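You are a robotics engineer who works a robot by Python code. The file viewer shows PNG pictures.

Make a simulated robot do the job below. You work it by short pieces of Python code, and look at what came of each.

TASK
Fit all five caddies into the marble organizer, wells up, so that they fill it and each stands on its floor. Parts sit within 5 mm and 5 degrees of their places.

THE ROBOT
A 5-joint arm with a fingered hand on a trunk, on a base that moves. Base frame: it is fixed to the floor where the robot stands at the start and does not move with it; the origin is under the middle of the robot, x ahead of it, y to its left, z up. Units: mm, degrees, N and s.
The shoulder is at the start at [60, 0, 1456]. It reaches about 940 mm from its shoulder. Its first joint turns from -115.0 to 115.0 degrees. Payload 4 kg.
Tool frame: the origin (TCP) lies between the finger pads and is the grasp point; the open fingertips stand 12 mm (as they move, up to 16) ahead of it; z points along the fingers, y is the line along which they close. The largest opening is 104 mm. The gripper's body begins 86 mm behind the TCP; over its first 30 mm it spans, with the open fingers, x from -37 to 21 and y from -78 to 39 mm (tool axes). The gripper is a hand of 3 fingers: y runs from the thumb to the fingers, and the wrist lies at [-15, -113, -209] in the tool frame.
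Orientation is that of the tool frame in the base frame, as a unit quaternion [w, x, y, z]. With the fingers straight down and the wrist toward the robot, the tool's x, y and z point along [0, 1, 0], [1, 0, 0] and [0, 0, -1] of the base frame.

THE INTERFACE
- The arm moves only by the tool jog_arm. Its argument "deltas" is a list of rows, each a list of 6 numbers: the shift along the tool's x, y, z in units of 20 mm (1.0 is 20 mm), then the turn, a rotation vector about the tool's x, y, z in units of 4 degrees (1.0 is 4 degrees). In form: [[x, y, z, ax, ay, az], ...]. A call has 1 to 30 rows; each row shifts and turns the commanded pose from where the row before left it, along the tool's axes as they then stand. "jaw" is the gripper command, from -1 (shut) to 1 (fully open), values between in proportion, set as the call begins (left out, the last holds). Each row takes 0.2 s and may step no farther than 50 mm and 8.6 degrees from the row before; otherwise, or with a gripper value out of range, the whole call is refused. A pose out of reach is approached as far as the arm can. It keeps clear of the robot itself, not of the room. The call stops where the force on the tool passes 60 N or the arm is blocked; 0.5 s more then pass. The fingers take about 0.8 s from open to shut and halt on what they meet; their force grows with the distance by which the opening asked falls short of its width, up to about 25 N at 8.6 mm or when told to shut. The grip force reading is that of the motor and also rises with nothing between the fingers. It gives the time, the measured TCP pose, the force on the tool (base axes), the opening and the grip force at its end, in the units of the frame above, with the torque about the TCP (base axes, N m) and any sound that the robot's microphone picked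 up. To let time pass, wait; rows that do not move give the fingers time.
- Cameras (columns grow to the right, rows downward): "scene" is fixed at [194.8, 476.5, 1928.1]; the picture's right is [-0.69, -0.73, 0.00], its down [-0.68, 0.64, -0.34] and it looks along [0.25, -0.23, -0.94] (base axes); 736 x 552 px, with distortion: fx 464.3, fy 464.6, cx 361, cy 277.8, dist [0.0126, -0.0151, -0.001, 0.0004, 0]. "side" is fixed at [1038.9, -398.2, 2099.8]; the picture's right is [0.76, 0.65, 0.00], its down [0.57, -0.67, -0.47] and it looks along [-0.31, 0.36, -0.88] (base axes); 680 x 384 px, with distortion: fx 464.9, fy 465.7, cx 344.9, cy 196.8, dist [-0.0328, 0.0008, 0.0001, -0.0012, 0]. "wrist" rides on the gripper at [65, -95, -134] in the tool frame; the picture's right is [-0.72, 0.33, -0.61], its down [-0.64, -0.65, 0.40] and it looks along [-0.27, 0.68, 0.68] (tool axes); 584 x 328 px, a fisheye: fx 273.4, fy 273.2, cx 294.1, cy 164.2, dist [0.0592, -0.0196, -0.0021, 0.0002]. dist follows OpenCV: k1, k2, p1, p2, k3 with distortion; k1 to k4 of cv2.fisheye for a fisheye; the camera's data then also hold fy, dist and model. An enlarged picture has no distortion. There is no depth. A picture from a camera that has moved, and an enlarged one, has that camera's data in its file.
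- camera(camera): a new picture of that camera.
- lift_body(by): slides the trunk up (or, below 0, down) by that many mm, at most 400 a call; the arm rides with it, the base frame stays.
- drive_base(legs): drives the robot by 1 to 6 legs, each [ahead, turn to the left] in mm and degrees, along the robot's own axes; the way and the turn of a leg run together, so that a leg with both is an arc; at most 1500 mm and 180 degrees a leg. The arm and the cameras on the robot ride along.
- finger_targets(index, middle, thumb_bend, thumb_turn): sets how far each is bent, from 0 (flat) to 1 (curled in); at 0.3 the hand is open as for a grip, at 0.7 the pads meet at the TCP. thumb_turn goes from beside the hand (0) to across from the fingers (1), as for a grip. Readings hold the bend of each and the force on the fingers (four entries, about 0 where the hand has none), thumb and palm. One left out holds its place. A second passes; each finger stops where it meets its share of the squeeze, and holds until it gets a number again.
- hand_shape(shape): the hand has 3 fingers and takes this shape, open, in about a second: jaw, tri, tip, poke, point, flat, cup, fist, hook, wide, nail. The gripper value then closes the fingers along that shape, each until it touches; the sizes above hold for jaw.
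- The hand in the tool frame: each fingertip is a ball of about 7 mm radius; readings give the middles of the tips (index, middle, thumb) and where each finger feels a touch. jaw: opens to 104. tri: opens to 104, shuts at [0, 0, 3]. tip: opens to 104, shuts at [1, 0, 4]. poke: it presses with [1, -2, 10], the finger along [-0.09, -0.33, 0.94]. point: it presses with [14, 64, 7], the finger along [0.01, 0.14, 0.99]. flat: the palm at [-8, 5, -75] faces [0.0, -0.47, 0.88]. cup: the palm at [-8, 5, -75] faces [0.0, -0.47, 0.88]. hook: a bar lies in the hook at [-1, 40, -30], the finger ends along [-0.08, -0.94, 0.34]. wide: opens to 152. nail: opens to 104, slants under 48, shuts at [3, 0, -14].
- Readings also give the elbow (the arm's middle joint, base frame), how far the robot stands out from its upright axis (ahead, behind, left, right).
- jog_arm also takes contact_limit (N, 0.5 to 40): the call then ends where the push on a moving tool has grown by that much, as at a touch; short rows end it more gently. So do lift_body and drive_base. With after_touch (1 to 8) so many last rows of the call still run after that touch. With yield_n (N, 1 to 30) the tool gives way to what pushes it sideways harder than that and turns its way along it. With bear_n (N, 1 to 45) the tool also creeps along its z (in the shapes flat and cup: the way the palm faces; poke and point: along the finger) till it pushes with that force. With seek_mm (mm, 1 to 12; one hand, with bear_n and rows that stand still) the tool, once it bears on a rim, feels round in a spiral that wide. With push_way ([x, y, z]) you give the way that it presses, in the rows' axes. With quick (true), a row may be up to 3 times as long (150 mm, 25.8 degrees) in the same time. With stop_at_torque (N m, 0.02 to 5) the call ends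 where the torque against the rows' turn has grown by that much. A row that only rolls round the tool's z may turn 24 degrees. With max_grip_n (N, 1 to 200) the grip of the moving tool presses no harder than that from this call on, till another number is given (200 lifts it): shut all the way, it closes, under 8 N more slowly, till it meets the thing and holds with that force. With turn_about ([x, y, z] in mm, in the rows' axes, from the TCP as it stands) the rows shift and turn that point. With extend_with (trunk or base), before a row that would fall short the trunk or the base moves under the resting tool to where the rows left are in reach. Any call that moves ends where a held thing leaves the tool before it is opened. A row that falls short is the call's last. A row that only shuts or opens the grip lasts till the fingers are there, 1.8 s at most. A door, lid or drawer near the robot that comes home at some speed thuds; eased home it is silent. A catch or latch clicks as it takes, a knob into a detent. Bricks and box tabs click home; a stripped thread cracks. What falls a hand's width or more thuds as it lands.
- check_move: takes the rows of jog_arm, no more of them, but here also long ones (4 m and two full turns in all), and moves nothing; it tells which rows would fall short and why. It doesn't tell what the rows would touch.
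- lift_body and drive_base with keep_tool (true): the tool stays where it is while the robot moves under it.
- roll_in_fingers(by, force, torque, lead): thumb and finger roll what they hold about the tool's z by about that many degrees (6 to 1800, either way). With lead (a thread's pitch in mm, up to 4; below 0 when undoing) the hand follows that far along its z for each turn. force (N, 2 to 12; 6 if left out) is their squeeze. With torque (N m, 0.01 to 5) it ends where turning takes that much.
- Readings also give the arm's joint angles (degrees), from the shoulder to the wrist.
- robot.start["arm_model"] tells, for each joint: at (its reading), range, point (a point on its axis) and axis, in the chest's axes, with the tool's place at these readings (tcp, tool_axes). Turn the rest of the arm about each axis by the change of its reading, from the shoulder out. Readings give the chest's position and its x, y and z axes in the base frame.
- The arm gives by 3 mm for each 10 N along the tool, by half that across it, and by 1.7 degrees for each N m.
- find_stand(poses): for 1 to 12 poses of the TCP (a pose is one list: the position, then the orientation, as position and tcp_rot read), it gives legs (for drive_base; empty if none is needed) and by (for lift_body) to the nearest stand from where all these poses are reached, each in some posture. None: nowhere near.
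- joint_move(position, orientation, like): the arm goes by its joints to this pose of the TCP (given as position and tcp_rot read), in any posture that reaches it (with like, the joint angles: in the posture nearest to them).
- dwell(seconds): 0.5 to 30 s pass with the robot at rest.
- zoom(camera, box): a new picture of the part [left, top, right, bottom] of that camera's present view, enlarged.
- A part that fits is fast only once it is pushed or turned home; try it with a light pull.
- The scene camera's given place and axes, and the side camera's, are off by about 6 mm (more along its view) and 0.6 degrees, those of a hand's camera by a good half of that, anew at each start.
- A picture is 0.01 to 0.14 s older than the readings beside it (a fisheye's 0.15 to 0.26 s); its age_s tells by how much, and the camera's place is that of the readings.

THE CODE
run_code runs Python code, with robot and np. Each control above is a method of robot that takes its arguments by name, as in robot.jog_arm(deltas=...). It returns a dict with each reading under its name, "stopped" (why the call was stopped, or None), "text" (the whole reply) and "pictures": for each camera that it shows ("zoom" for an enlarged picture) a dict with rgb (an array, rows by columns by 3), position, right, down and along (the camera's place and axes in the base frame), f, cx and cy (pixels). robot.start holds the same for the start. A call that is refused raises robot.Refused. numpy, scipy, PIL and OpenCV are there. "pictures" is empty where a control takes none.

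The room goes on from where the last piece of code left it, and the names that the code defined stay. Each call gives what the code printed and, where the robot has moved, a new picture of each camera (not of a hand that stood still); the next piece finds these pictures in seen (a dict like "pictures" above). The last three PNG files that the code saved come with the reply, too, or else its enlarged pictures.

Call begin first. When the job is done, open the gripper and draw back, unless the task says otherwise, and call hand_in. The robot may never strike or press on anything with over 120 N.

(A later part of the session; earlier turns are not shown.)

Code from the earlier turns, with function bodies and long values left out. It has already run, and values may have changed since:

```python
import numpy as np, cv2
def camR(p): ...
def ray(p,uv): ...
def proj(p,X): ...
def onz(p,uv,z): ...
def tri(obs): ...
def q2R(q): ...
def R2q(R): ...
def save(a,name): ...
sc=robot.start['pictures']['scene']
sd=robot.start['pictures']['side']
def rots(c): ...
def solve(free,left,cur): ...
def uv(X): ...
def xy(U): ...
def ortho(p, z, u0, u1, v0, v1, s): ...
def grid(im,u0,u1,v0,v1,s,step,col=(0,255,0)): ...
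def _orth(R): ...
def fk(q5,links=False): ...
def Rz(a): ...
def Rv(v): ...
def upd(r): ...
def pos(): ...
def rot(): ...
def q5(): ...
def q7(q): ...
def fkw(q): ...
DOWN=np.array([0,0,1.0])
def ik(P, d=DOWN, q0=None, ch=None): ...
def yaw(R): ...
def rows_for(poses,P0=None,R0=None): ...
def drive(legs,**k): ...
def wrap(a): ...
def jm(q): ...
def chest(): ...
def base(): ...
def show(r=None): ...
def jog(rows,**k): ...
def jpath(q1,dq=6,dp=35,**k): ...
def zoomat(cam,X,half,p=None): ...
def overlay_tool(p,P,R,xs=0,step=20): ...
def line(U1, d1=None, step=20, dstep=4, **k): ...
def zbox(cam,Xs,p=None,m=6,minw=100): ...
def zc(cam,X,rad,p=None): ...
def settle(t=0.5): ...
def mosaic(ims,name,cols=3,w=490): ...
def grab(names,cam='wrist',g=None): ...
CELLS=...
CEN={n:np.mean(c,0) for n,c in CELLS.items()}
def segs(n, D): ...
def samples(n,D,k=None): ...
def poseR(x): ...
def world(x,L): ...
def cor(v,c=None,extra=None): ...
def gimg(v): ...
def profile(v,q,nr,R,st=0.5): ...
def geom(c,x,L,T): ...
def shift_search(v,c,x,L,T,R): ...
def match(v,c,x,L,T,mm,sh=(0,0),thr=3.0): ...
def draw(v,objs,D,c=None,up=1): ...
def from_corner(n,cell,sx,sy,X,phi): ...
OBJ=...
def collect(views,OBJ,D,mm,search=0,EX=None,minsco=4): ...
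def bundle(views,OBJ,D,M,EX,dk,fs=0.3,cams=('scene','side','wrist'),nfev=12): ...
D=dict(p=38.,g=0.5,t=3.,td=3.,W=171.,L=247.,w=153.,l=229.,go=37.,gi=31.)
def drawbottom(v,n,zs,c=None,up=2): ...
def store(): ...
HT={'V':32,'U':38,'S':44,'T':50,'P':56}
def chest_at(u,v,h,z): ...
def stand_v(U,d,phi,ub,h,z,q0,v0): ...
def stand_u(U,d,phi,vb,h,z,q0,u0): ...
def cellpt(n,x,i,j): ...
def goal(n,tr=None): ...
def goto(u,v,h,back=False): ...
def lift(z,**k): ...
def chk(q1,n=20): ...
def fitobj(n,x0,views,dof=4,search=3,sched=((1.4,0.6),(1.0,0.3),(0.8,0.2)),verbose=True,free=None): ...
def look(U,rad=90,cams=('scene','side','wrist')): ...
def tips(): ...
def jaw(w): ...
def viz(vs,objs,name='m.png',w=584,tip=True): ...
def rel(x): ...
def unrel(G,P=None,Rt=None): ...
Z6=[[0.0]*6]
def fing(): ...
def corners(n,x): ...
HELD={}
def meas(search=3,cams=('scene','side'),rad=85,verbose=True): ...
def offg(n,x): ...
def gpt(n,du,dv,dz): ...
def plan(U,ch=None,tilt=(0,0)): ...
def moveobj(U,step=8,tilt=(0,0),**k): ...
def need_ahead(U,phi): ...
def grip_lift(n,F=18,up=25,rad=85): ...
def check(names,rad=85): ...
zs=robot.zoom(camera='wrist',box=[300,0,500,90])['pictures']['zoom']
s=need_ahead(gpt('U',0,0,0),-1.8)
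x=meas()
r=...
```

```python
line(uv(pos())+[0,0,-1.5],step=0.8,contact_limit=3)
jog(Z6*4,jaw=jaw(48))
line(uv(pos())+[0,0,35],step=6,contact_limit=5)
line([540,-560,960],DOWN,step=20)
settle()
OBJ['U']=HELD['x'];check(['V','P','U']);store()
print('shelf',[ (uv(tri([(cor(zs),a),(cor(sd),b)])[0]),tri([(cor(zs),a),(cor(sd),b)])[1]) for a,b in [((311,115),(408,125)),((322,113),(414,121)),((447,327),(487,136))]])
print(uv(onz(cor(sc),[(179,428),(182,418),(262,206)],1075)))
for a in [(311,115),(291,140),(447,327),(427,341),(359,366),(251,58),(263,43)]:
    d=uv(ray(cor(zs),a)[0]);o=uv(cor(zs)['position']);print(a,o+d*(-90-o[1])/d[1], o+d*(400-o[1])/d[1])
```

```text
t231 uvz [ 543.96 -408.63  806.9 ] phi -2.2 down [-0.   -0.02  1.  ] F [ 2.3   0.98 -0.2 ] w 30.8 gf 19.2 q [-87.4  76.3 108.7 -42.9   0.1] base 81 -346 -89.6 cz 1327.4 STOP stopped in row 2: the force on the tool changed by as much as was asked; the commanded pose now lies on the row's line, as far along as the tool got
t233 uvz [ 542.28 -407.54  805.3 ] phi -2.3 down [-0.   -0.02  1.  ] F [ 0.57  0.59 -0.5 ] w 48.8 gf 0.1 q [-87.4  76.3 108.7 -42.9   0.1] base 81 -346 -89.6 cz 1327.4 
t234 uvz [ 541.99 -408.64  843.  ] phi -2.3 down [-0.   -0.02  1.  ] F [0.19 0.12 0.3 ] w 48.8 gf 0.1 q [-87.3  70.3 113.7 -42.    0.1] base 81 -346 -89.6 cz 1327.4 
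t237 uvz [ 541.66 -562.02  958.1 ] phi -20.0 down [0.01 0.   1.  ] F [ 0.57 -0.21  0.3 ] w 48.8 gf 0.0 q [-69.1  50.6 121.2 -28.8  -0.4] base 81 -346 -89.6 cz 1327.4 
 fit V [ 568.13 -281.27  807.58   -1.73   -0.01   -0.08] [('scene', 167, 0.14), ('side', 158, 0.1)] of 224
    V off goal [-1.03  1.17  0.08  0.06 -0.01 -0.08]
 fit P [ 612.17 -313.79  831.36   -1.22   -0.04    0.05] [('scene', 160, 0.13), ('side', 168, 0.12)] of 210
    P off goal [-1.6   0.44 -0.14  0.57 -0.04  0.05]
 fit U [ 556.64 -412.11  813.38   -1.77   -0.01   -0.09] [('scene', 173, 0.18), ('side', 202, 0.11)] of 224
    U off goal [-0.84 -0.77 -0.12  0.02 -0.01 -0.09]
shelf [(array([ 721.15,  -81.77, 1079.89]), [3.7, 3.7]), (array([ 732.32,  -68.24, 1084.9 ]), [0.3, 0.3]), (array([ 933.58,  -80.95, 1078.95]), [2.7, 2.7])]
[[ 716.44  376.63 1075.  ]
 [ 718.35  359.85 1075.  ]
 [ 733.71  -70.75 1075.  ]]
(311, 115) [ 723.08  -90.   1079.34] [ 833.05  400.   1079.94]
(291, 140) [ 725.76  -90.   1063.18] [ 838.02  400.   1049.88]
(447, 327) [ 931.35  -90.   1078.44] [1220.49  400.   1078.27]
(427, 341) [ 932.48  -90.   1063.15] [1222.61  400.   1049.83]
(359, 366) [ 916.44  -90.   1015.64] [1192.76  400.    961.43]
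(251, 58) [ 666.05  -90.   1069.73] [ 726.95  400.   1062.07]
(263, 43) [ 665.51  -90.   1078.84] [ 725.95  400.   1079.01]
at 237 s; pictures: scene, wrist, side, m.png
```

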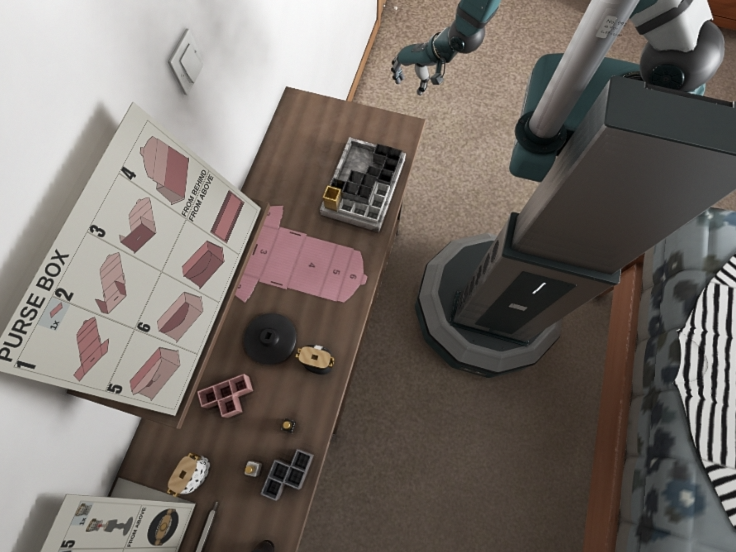

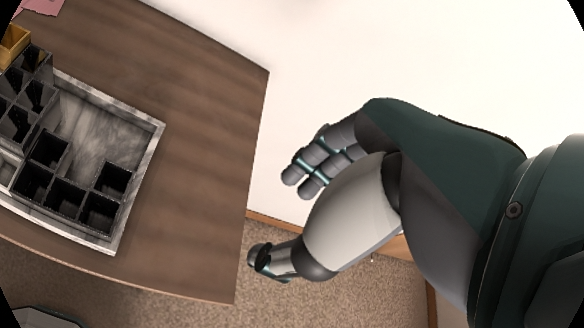

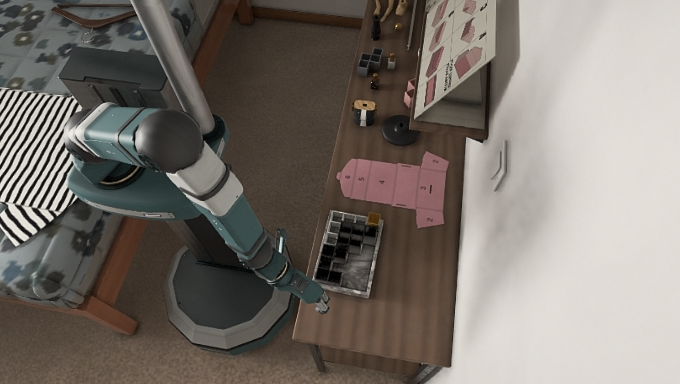

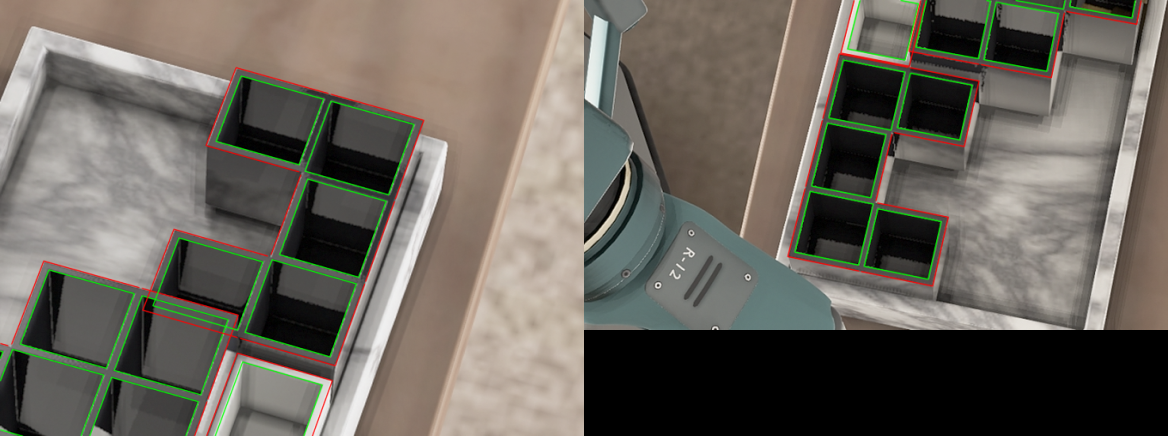

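```python
line([520,-440,980],DOWN,step=20,jaw=jaw(88))
Upick=OBJ['S'][:3]+[0,0,-6.5]
u0,v0,h0=base();vb,q,ph,e=stand_v(Upick,DOWN,OBJ['S'][3]+90,u0,h0,1327,[-88,60,110,-30,0],500);print(vb,q,ph,e)
drive([[v0-vb,0]])
u0,v0,h0=base();vb,q,ph,e=stand_v(Upick,DOWN,OBJ['S'][3]+90,u0,h0,1327,[-88,60,110,-30,0],500);print(vb,q,ph,e)
if abs(vb-v0)>4: drive([[v0-vb,0]])
line(Upick+[0,0,90],DOWN);settle();show();print(Upick,tips())
vs=look(OBJ['S'],100);x=fitobj('S',OBJ['S'],vs[:2]);fitobj('S',OBJ['S'],vs[2:],free=[0,1,3]);viz(vs,{'S':x})
```

```text
t239 uvz [ 518.  -439.6  982.2] phi -6.3 down [-0. -0.  1.] F [-0.2  -0.35 -0.2 ] w 86.8 gf 0.2 q [-83.1  44.6 131.5 -33.2  -0.2] base 80 -346 -89.6 cz 1327.4 
494.27706769573155 [-85.71  77.07 106.68 -40.76  -0.01] -3.846709381235314 3.098406548654337e-13
t244 uvz [510.14 407.18 981.9 ] phi -5.8 down [ 0. -0.  1.] F [-0.5  -0.06  0.2 ] w 86.8 gf 0.1 q [-83.2  44.6 131.5 -33.1  -0.1] base 69 497 -89.1 cz 1327.3 
494.98121047654627 [-85.21  77.17 104.9  -39.07  -0.01] -3.8467093729810813 8.614801330833285e-13
t246 uvz [546.13 418.73 890.9 ] phi -4.1 down [-0. -0.  1.] F [ 0.1   0.17 -0.7 ] w 86.8 gf 0.0 q [-85.   61.8 116.8 -35.5   0. ] base 69 496 -89.1 cz 1327.3 
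t246 uvz [546.13 418.73 890.9 ] phi -4.1 down [-0. -0.  1.] F [-0.3  -0.52  0.7 ] w 86.8 gf 0.2 q [-85.   61.8 116.8 -35.5   0. ] base 69 496 -89.1 cz 1327.3 
[547.42 418.02 801.06] [[596.75 421.31 887.3 ]
 [597.1  403.84 886.6 ]
 [494.5  422.84 888.3 ]]
 fit S [547.26 418.01 807.64 -93.83   0.     0.  ] [('scene', 70, 0.11), ('side', 182, 0.04)] of 182
 fit S [551.36 417.61 807.56 -93.71   0.     0.  ] [('wrist', 147, 0.07)] of 182
at 247 s; pictures: scene, wrist, side, m.png
```

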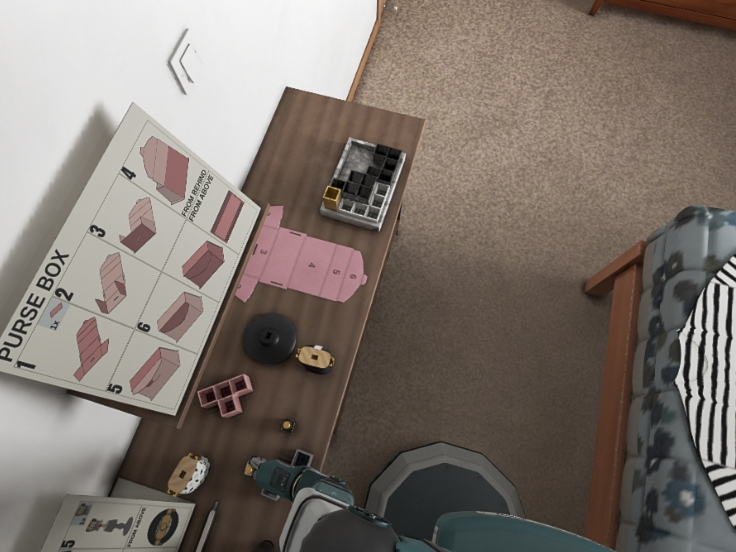

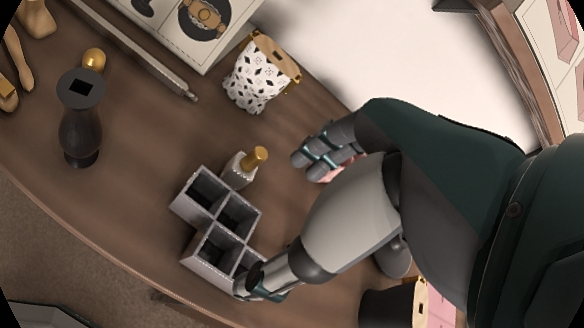

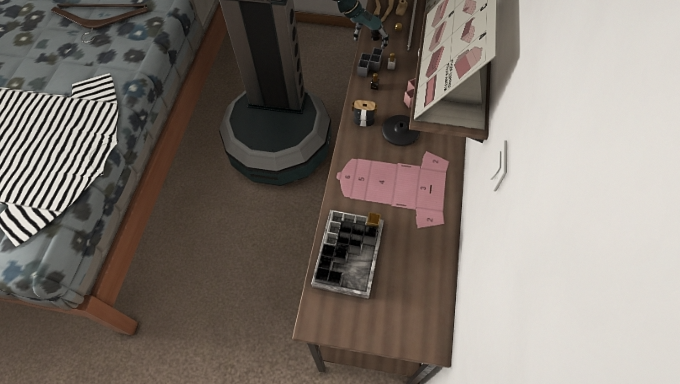

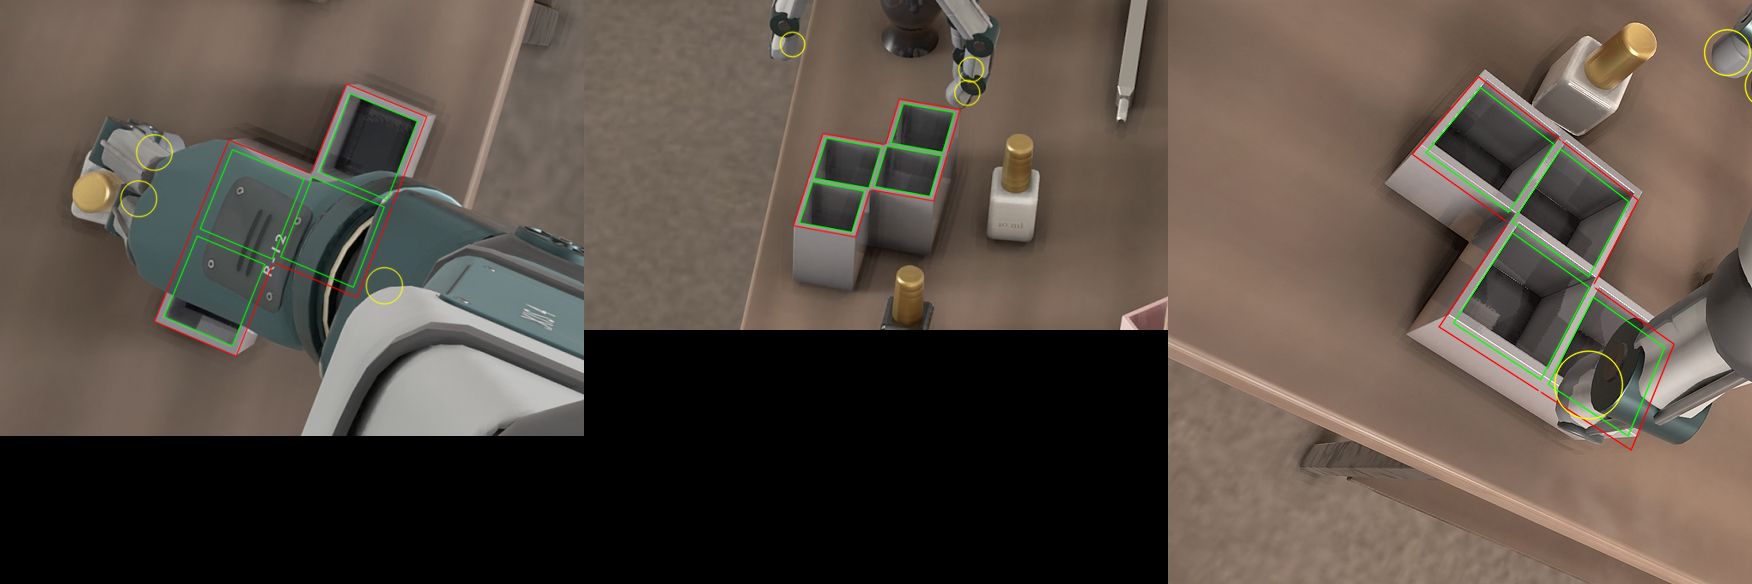

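```python
Upick=np.array([550.0,417.8,801.0])
line(Upick+[0,0,45],DOWN,step=10)
r=line(Upick+[0,0,20],DOWN,step=4,contact_limit=3);print(tips())
vs=look(OBJ['S']+[25,0,0,0],90);fitobj('S',OBJ['S'],vs[2:],free=[0,1,3],search=6);viz(vs,{'S':OBJ['S']})
```

```text
t248 uvz [551.13 416.19 845.4 ] phi -4.1 down [-0.  0.  1.] F [-0.79  0.23 -0.3 ] w 86.8 gf 0.0 q [-85.   69.7 110.4 -37.    0. ] base 69 496 -89.1 cz 1327.3 
t250 uvz [549.34 419.08 819.9 ] phi -4.0 down [-0.  0.  1.] F [ 0.84 -0.14  0.1 ] w 86.8 gf 0.1 q [-85.1  73.8 107.4 -38.1   0.1] base 70 496 -89.1 cz 1327.3 
[[599.93 421.75 816.12]
 [600.31 404.29 815.38]
 [497.68 423.11 817.5 ]]
 fit S [545.9  419.81 807.56 -93.66   0.     0.  ] [('wrist', 84, 0.19)] of 182
at 250 s; pictures: scene, wrist, side, m.png
```

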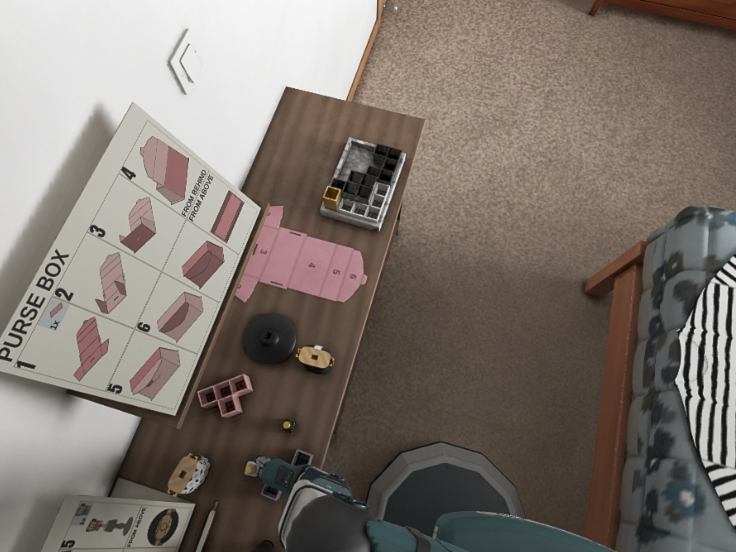

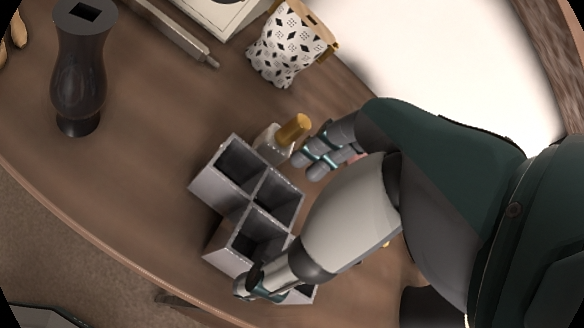

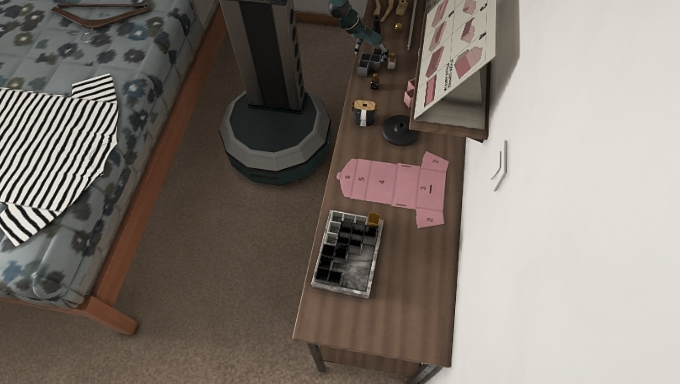

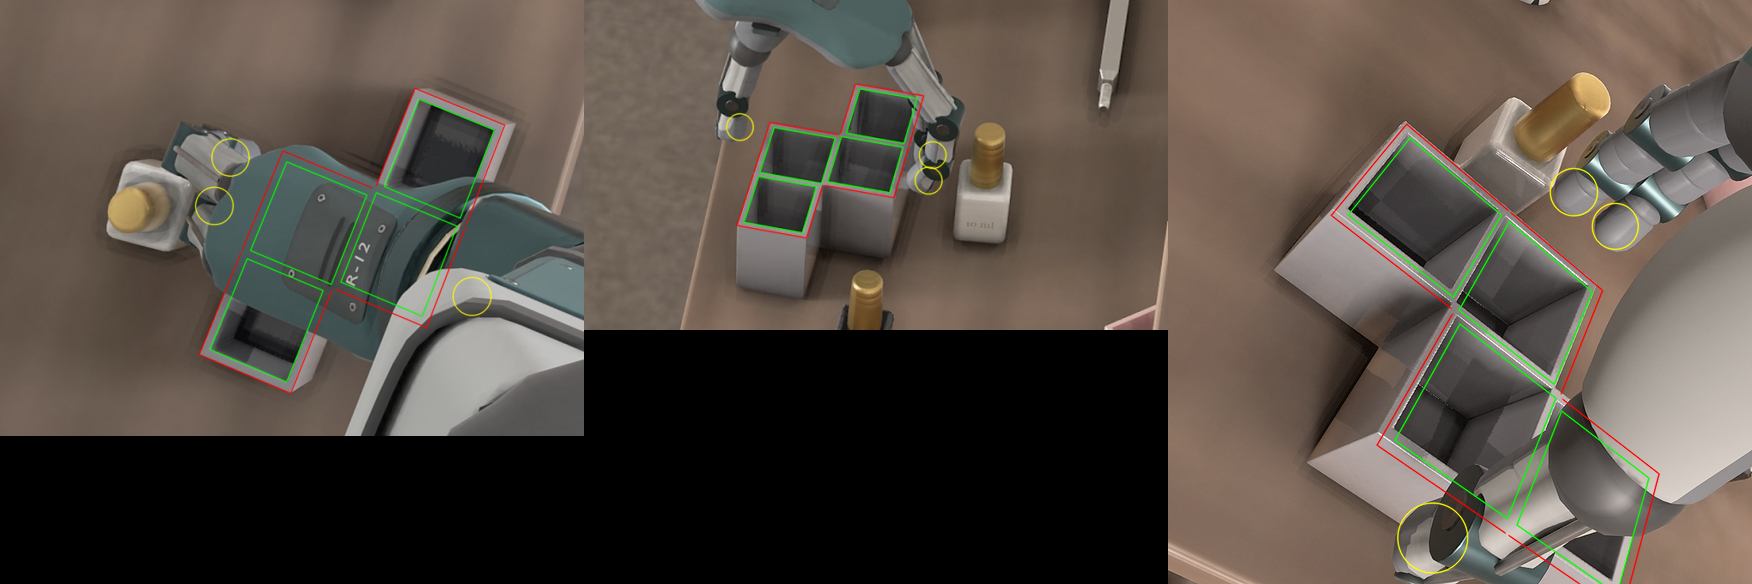

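```python
r=line(Upick+[0,0.5,0],DOWN,step=3,contact_limit=2.5);print(tips())
if not r['stopped']: grip_lift('S',F=22,up=30)
```

```text
t252 uvz [549.96 417.56 800.8 ] phi -3.9 down [-0. -0.  1.] F [-0.21 -0.57 -0.2 ] w 86.8 gf 0.1 q [-85.1  77.1 104.7 -39.1  -0.1] base 69 496 -89.1 cz 1327.3 
[[600.58 420.37 797.43]
 [601.01 402.9  796.73]
 [498.32 421.44 797.97]]
t253 uvz [550.37 417.67 801.1 ] phi -3.9 down [-0. -0.  1.] F [-0.84  0.14 -0.4 ] w 68.2 gf 22.5 q [-85.1  77.1 104.6 -38.9   0. ] base 69 496 -89.1 cz 1327.3 
  ff [14.3, 7.6, 0.1, 0.1, 22.0, 0.0] tips [[5.7, 41.6, 3.3], [-11.3, 43.3, 4.8], [0.0, -41.8, 3.5]] tq [0.02, -0.01, 0.03] {'touch': [[5.8, 37.9, 3.4], [-12.1, 37.7, 4.4], [0.0, -37.9, 2.8]]}
 fit S [547.09 418.26 807.4  -93.3    0.26   0.09] [('scene', 74, 0.11), ('side', 146, 0.08)] of 182
t255 uvz [550.02 417.07 832.5 ] phi -3.9 down [-0. -0.  1.] F [-0.5  -0.06 -1.5 ] w 68.0 gf 21.4 q [-85.1  72.  108.9 -38.1   0. ] base 70 496 -89.1 cz 1327.3 
  ff [14.3, 7.2, 0.0, 0.1, 21.5, 0.0] tips [[5.7, 41.6, 3.3], [-10.7, 41.6, 4.3], [0.8, -41.7, 3.0]] tq [0.01, 0.03, -0.02] {'touch': [[6.5, 38.1, 4.4], [-11.0, 37.7, 4.0], [1.8, -37.0, 2.7]]}
 fit S [547.07 418.58 837.55 -93.81   0.09   0.03] [('scene', 72, 0.09), ('side', 137, 0.08)] of 182
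   off goal [-97.11 848.22  18.05 -92.02   0.09   0.03]
at 255 s; pictures: scene, wrist, side, m.png
```

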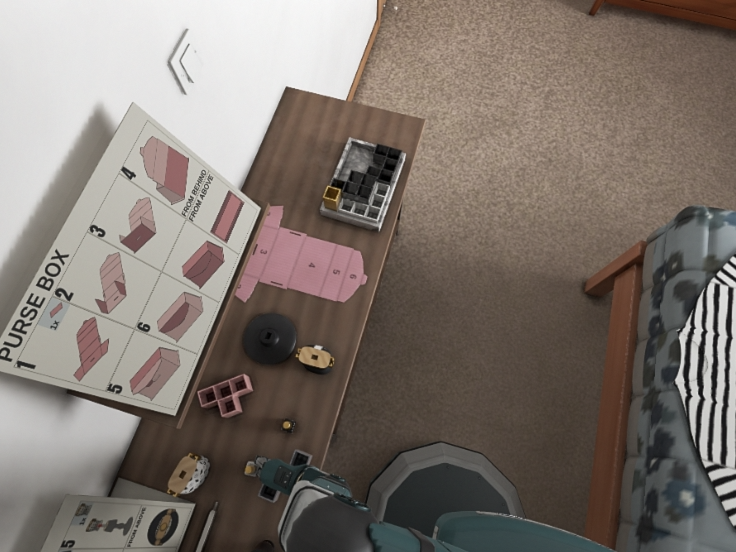

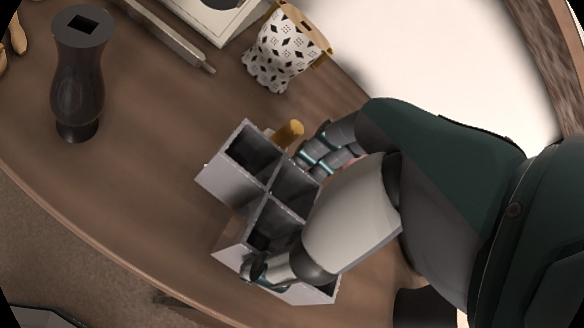

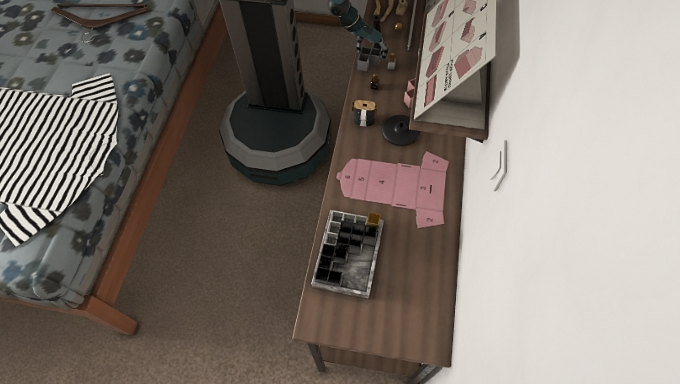

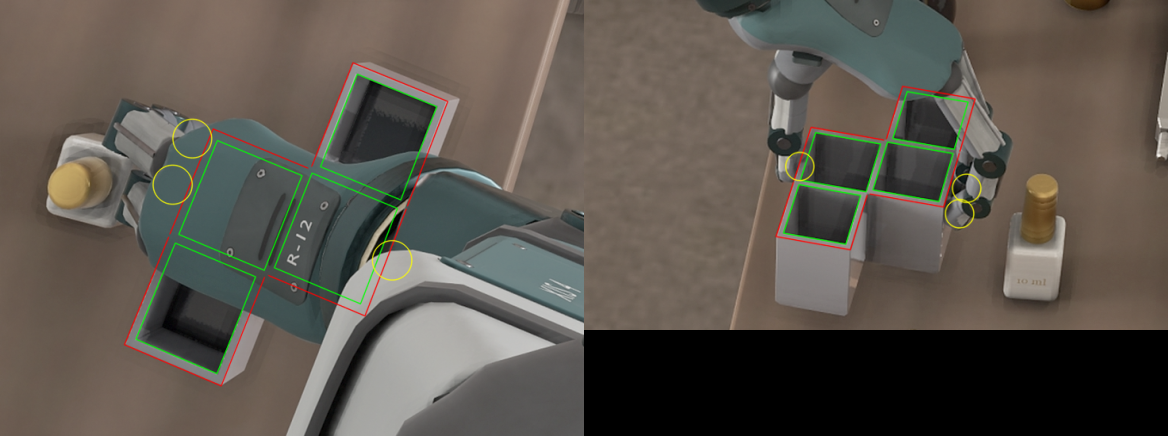

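```python
line([548,417,900],step=15);line([530,418,985],step=15)
u0,v0,h0=base()
drive([[0,wrap(np.degrees(np.arctan2(-1040-v0,110-u0))-h0)]])
u0,v0,h0=base();drive([[780,0]]);u0,v0,h0=base();drive([[v0+1040,0]]);fing()
drive([[0,wrap(0-base()[2])]])
u0,v0,h0=base();drive([[500-u0,0]])
s=need_ahead(gpt('S',0,0,0),-1.8);print(s)
```

```text
t257 uvz [549.06 417.39 901.1 ] phi -3.9 down [ 0.   -0.01  1.  ] F [-0.67  0.04 -1.8 ] w 68.0 gf 22.3 q [-85.   60.2 117.5 -34.9  -0.1] base 70 496 -89.1 cz 1327.3 
t258 uvz [529.7  418.87 983.9 ] phi -3.9 down [ 0.   -0.01  1.  ] F [ 0.27 -0.73 -0.7 ] w 68.0 gf 22.0 q [-85.   45.  128.4 -30.5  -0.1] base 70 497 -89.1 cz 1326.8 
t259 uvz [530.02 424.22 983.4 ] phi -3.5 down [ 0. -0.  1.] F [-0.99 -0.12 -0.7 ] w 68.0 gf 22.0 q [-85.   45.  128.3 -30.5  -0.1] base 69 497 -88.6 cz 1326.8 
t263 uvz [ 556.79 -362.8   982.6 ] phi -2.7 down [-0. -0.  1.] F [-1.3   0.75  0.  ] w 68.0 gf 22.1 q [-85.   45.  128.3 -30.5  -0.1] base 95 -297 -87.7 cz 1327.9 
t267 uvz [  588.6  -1086.11   983.7 ] phi -2.3 down [-0. -0.  1.] F [-0.36 -0.83 -1.2 ] w 68.0 gf 22.6 q [-85.   45.  128.3 -30.5  -0.1] base 125 -1022 -87.4 cz 1326.7 
  ff [13.9, 7.4, 0.0, 0.0, 21.4, 0.1] tips [[5.7, 41.6, 3.3], [-10.8, 42.7, 4.2], [1.2, -41.9, 2.2]] tq [-0.02, 0.01, -0.01] {'touch': [[6.1, 38.7, 4.2], [-10.7, 38.8, 3.5], [0.9, -36.5, 2.4]]}
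t271 uvz [ 212.32 -563.45  983.8 ] phi 84.8 down [ 0. -0.  1.] F [ 0.73  0.27 -0.7 ] w 67.4 gf 22.0 q [-85.   45.  128.4 -30.5  -0.1] base 126 -1022 -0.2 cz 1325.9 
t274 uvz [ 583.11 -564.83  983.9 ] phi 85.0 down [-0. -0.  1.] F [ 0.19  0.12 -1.  ] w 67.4 gf 22.2 q [-85.   45.  128.4 -30.5  -0.1] base 498 -1023 -0.0 cz 1326.6 
55.830250669504004
at 274 s; pictures: scene, wrist, side
```

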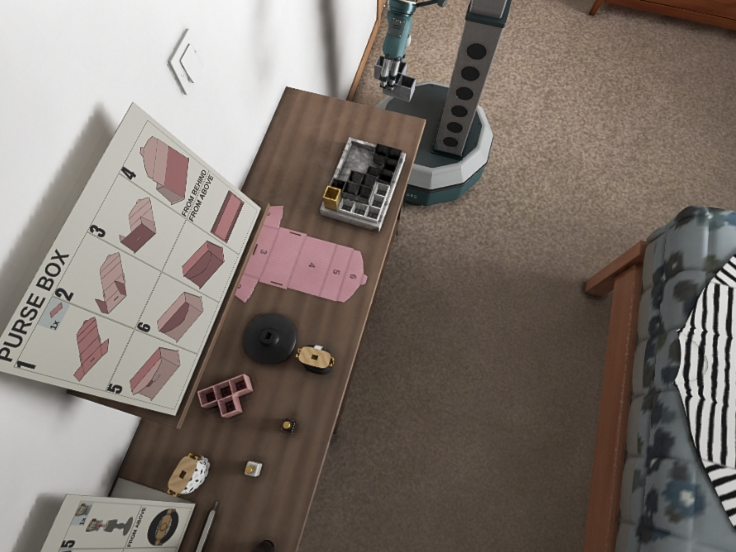

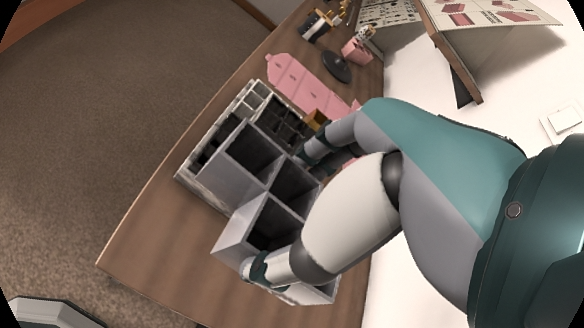

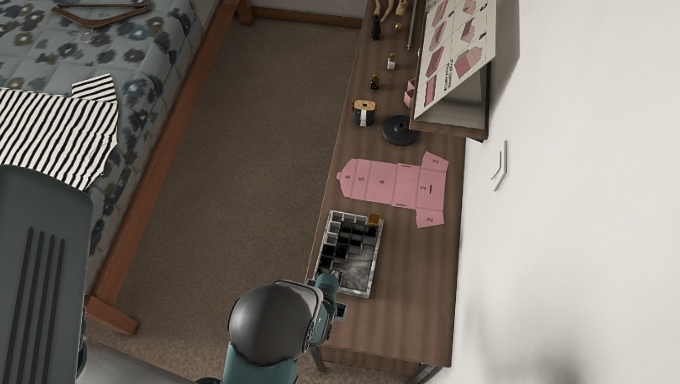

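```python
drive([[s,0]]);lift(1240)
moveobj(gpt('S',2,0,70),step=15);settle();meas(search=7)
print(need_ahead(gpt('S',0,0,0),-1.8))
viz(HELD['vs'],{'S':HELD['x']})
```

```text
t275 uvz [ 640.51 -564.6   983.6 ] phi 85.0 down [-0. -0.  1.] F [-0.09  0.05 -1.1 ] w 67.4 gf 21.8 q [-85.   45.  128.4 -30.5  -0.1] base 556 -1023 -0.1 cz 1327.7 
t277 uvz [ 638.68 -564.58  897.2 ] phi 85.0 down [ 0. -0.  1.] F [ 0.09 -0.05 -0.5 ] w 67.4 gf 22.2 q [-85.   44.9 128.4 -30.5  -0.1] base 553 -1023 -0.1 cz 1239.8 
t279 uvz [ 620.88 -429.6   882.  ] phi 87.8 down [-0. -0.  1.] F [-0.59  0.57 -0.4 ] w 67.4 gf 21.5 q [-87.8  55.5 100.8 -13.5   0. ] base 553 -1022 -0.1 cz 1239.8 
 fit S [ 618.62 -427.6   891.56   -3.27    0.51    0.45] [('scene', 110, 0.13), ('side', 29, 0.48)] of 182
   off goal [ 0.8   4.68 72.06 -1.48  0.51  0.45]
5.667863152343368
at 280 s; pictures: scene, wrist, side, m.png
```

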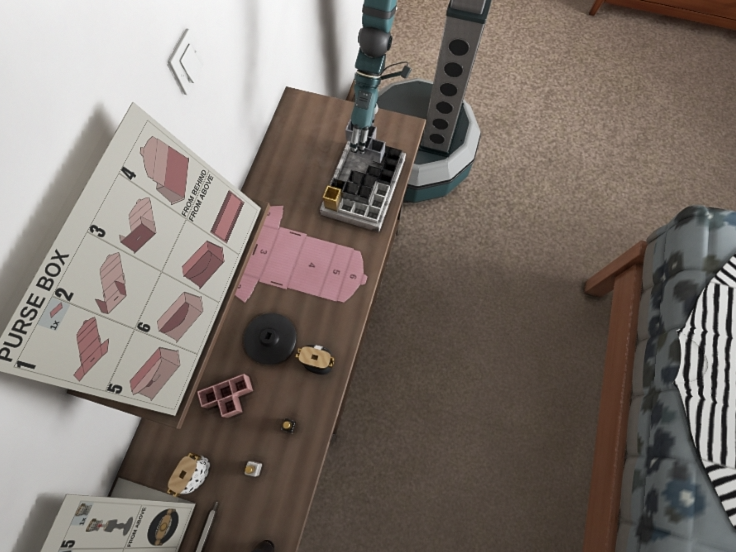

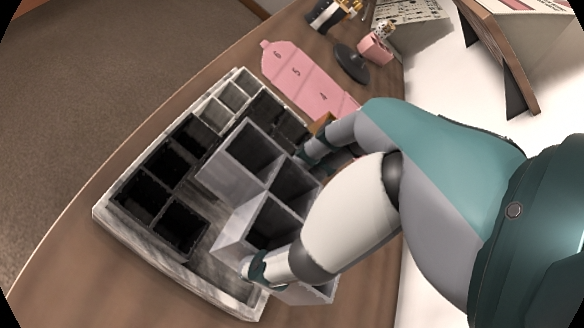

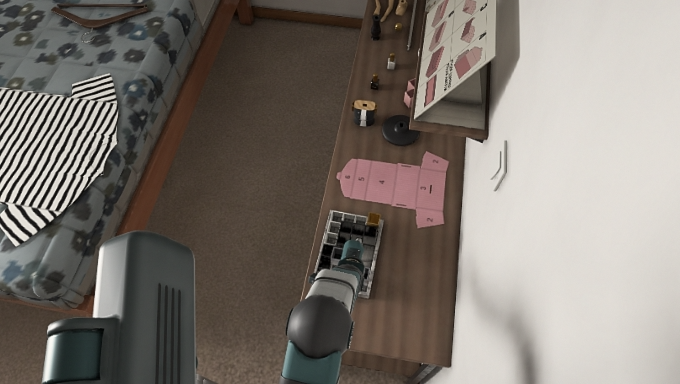

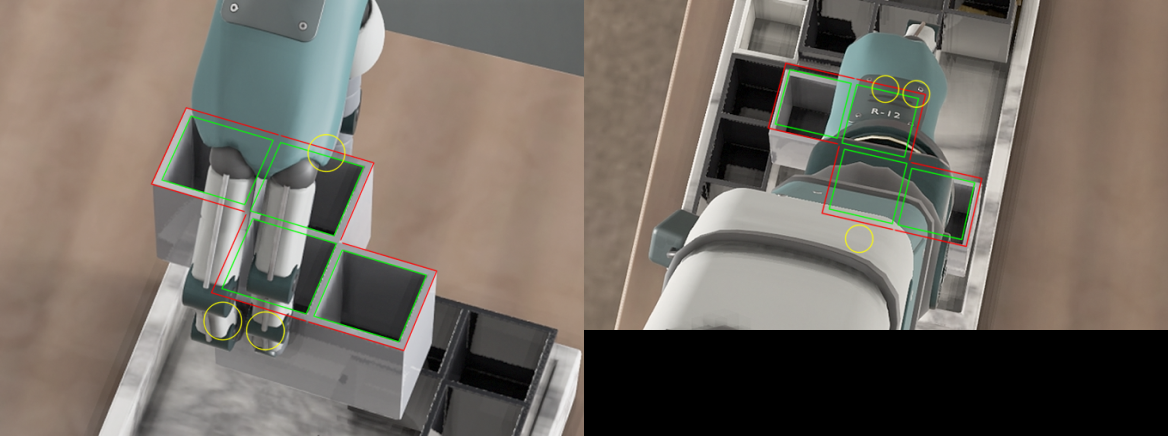

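```python
H14='''
def score(n,x,vs):
    L,T,K=samples(n,D);out=[]
    for v in vs:
        c=cor(v);m=match(v,c,x,L,T,0.8)
        if m is None: out.append(0);continue
        I,q,nr,s=m;r=((proj(c,world(x,L[I]))-q)*nr).sum(1)/s;out.append(float(np.exp(-0.5*(r/0.25)**2).sum()))
    return out
def meas2(rng=4,search=3,rad=80,vs=None):
    n=HELD['n'];x0=unrel(HELD['G']);vs=vs or look(x0,rad,('scene','side'));HELD['vs']=vs
    x1=fitobj(n,x0,vs[:1],free=[0,1,3],search=search,verbose=False)
    d=uv(xy(x1[:3])-cor(vs[0])['position']);d/=abs(d[2]);res=[]
    for dz in np.arange(-rng,rng+.1,1.0):
        x=x1.copy();x[:3]+=d*dz
        x=fitobj(n,x,vs,dof=6,search=0,sched=((1.0,0.4),(0.8,0.25),(0.6,0.2)),verbose=False);s=score(n,x,vs);res.append((sum(s),s,x))
    res.sort(key=lambda a:-a[0]);x=res[0][2];HELD['G']=rel(x);HELD['x']=x
    print('   off goal',offg(n,x),'score',np.array(res[0][1]),'next',[(round(r[0]),round(float(r[2][2]-x[2]),1)) for r in res[1:4]]);return x
'''
open('h.py','a').write(H14);exec(H14)
meas2(rng=7,vs=HELD['vs'])
viz(HELD['vs'],{'S':HELD['x']},w=736)
print(need_ahead(gpt('S',0,0,0),-1.8))
```

```text
off goal [ 1.3   2.81 69.43 -1.31  0.32  0.22] score [96.3  58.84] next [(155, -0.0), (137, 0.4), (135, -2.7)]
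6.675605175468686
at 280 s; pictures: m.png
```

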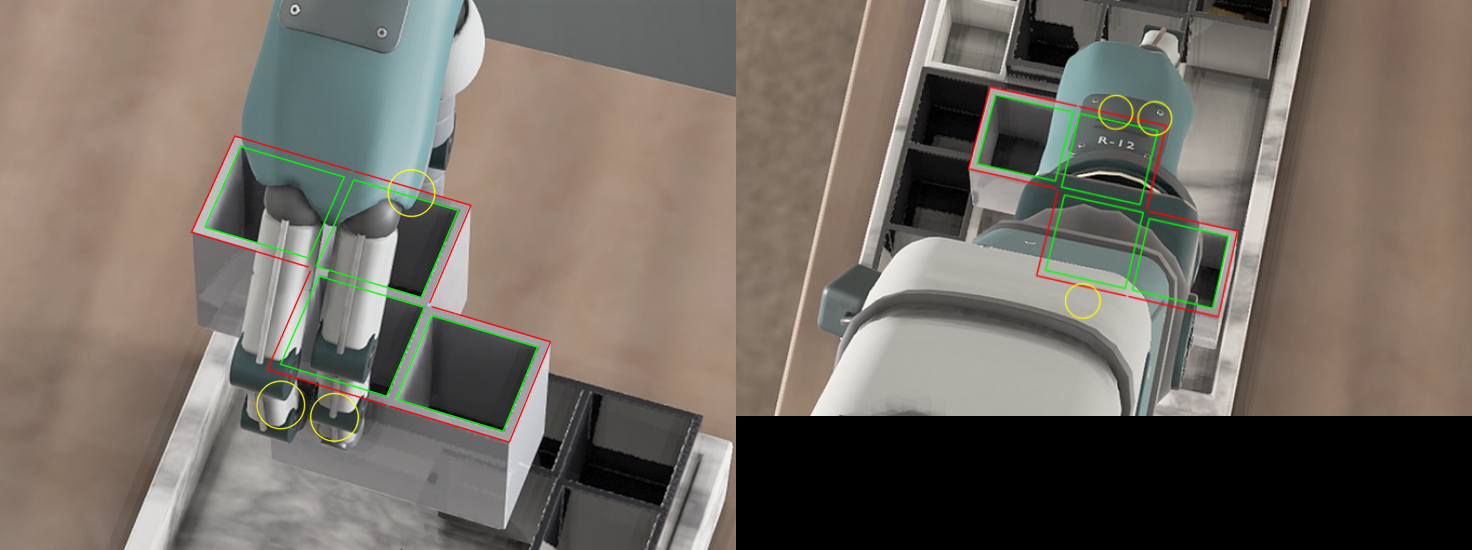

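```python
def bottom(n,x):
    g=goal(n);out=[]
    for c in CELLS[n]:
        l=np.r_[(np.array(c)-CEN[n])*38,-HT[n]];w=uv(world(x,l[None]))[0];out.append(Rz(g[3]).T@(w-g[:3])-l)
    print('   bottom cells',[(c,o.round(1).tolist()) for c,o in zip(CELLS[n],out)])
drive([[7,0]]);meas2()
moveobj(gpt('S',3,-0.8,44),step=6,contact_limit=3);x=meas2();bottom('S',x)
print(need_ahead(gpt('S',0,0,0),-1.8))
viz(HELD['vs'],{'S':HELD['x']},w=736)
```

```text
t280 uvz [ 630.96 -429.75  882.6 ] phi 87.7 down [-0.   -0.01  1.  ] F [ 0.57 -0.21 -0.9 ] w 67.2 gf 22.3 q [-87.8  55.4 100.8 -13.6   0.1] base 563 -1022 -0.1 cz 1240.1 
   off goal [ 9.47  3.09 69.51 -0.88  0.21  0.09] score [96.7 52.1] next [(146, -0.1), (136, -2.7), (132, 0.6)]
t282 uvz [ 623.13 -433.32  858.2 ] phi 88.2 down [-0.   -0.01  1.  ] F [-0.73  0.54 -1.4 ] w 67.2 gf 22.2 q [-88.4  58.7  99.8 -15.9   0.1] base 562 -1021 -0.1 cz 1239.3 
   off goal [ 3.19 -1.14 44.74 -0.18  0.26  0.09] score [95.02 63.  ] next [(158, 0.0), (135, 0.9), (134, -3.6)]
   bottom cells [((1, 1), [3.2, -0.8, 44.9]), ((2, 1), [3.2, -0.9, 44.8]), ((2, 0), [3.1, -0.9, 44.7]), ((3, 0), [3.1, -1.1, 44.6])]
-3.909211930741944
at 282 s; pictures: scene, wrist, side, m.png
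```

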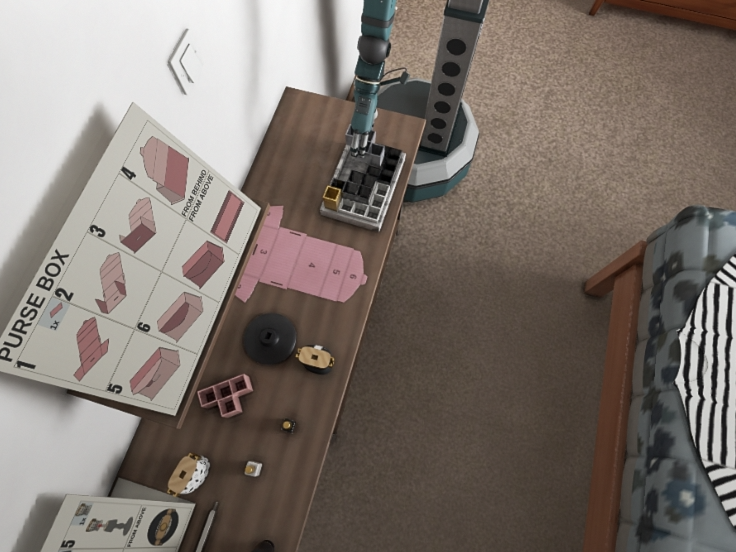

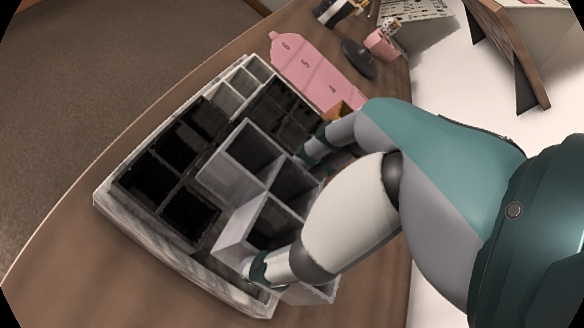

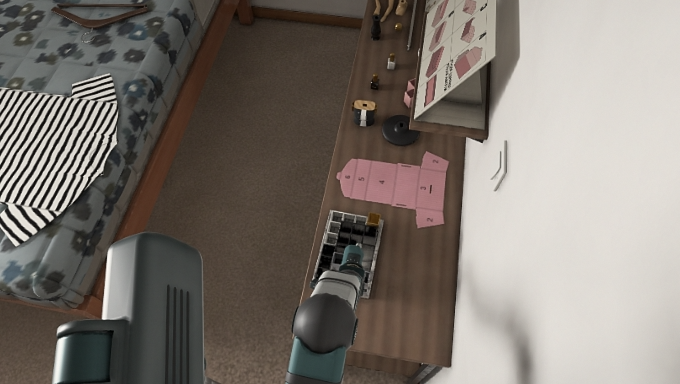

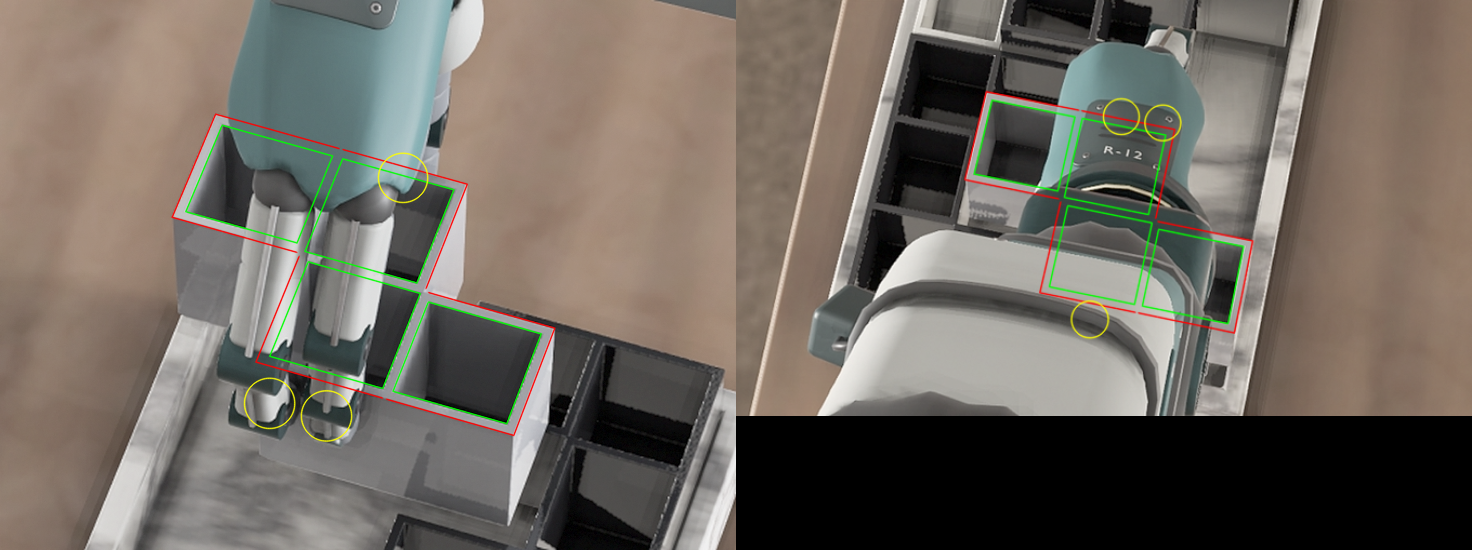

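```python
def nudge(du,dv,dz,step=2,**k):
    # pure shift of the tool along the tray's axes
    w=xy(Rz(OBJ['tray'][3])@np.array([du,dv,dz],float));n=max(1,int(np.ceil(np.linalg.norm(w)/step)))
    return jog([[float(a) for a in np.r_[rot().T@w/20/n,0,0,0]]]*n,**k)
r=nudge(0,0,-4.5,contact_limit=2.5);x=meas2(rng=2);bottom('S',x)
o=offg('S',x);r=nudge(0,float(np.clip(-0.9-o[1],-0.7,0.7)),-7,step=1.5,contact_limit=2.5);x=meas2(rng=2);bottom('S',x);fing()
viz(HELD['vs'],{'S':HELD['x']},w=736)
```

```text
t283 uvz [ 621.61 -433.14  854.4 ] phi 88.2 down [-0.   -0.01  1.  ] F [-0.39  0.92 -0.8 ] w 67.2 gf 22.1 q [-88.5  59.5  99.3 -16.2   0.2] base 562 -1021 -0.1 cz 1239.3 
   off goal [ 2.42 -0.55 39.76 -0.15  0.28  0.1 ] score [93.43 63.29] next [(156, -0.0), (155, 0.0), (119, 2.8)]
   bottom cells [((1, 1), [2.4, -0.2, 39.9]), ((2, 1), [2.4, -0.3, 39.9]), ((2, 0), [2.3, -0.3, 39.7]), ((3, 0), [2.3, -0.4, 39.6])]
t284 uvz [ 622.41 -433.36  845.1 ] phi 88.2 down [-0.   -0.01  1.  ] F [ 0.71 -0.18 -1.1 ] w 67.2 gf 22.2 q [-88.5  60.6  98.7 -16.7   0.2] base 562 -1021 -0.1 cz 1239.3 
   off goal [ 2.58 -1.35 32.98 -0.18  0.41  0.07] score [89.53 66.33] next [(132, -2.7), (129, -2.7), (121, -4.2)]
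   bottom cells [((1, 1), [2.6, -0.9, 33.2]), ((2, 1), [2.6, -1.0, 33.1]), ((2, 0), [2.5, -1.0, 32.8]), ((3, 0), [2.5, -1.2, 32.8])]
  ff [13.8, 7.6, 0.0, 0.0, 21.5, 0.1] tips [[5.7, 41.6, 3.3], [-10.7, 42.5, 3.6], [0.9, -41.1, 3.5]] tq [0.02, -0.04, 0.02] {'touch': [[6.0, 37.3, 3.9], [-10.9, 38.1, 3.5], [0.9, -36.8, 3.4]]}
at 284 s; pictures: scene, wrist, side, m.png
```

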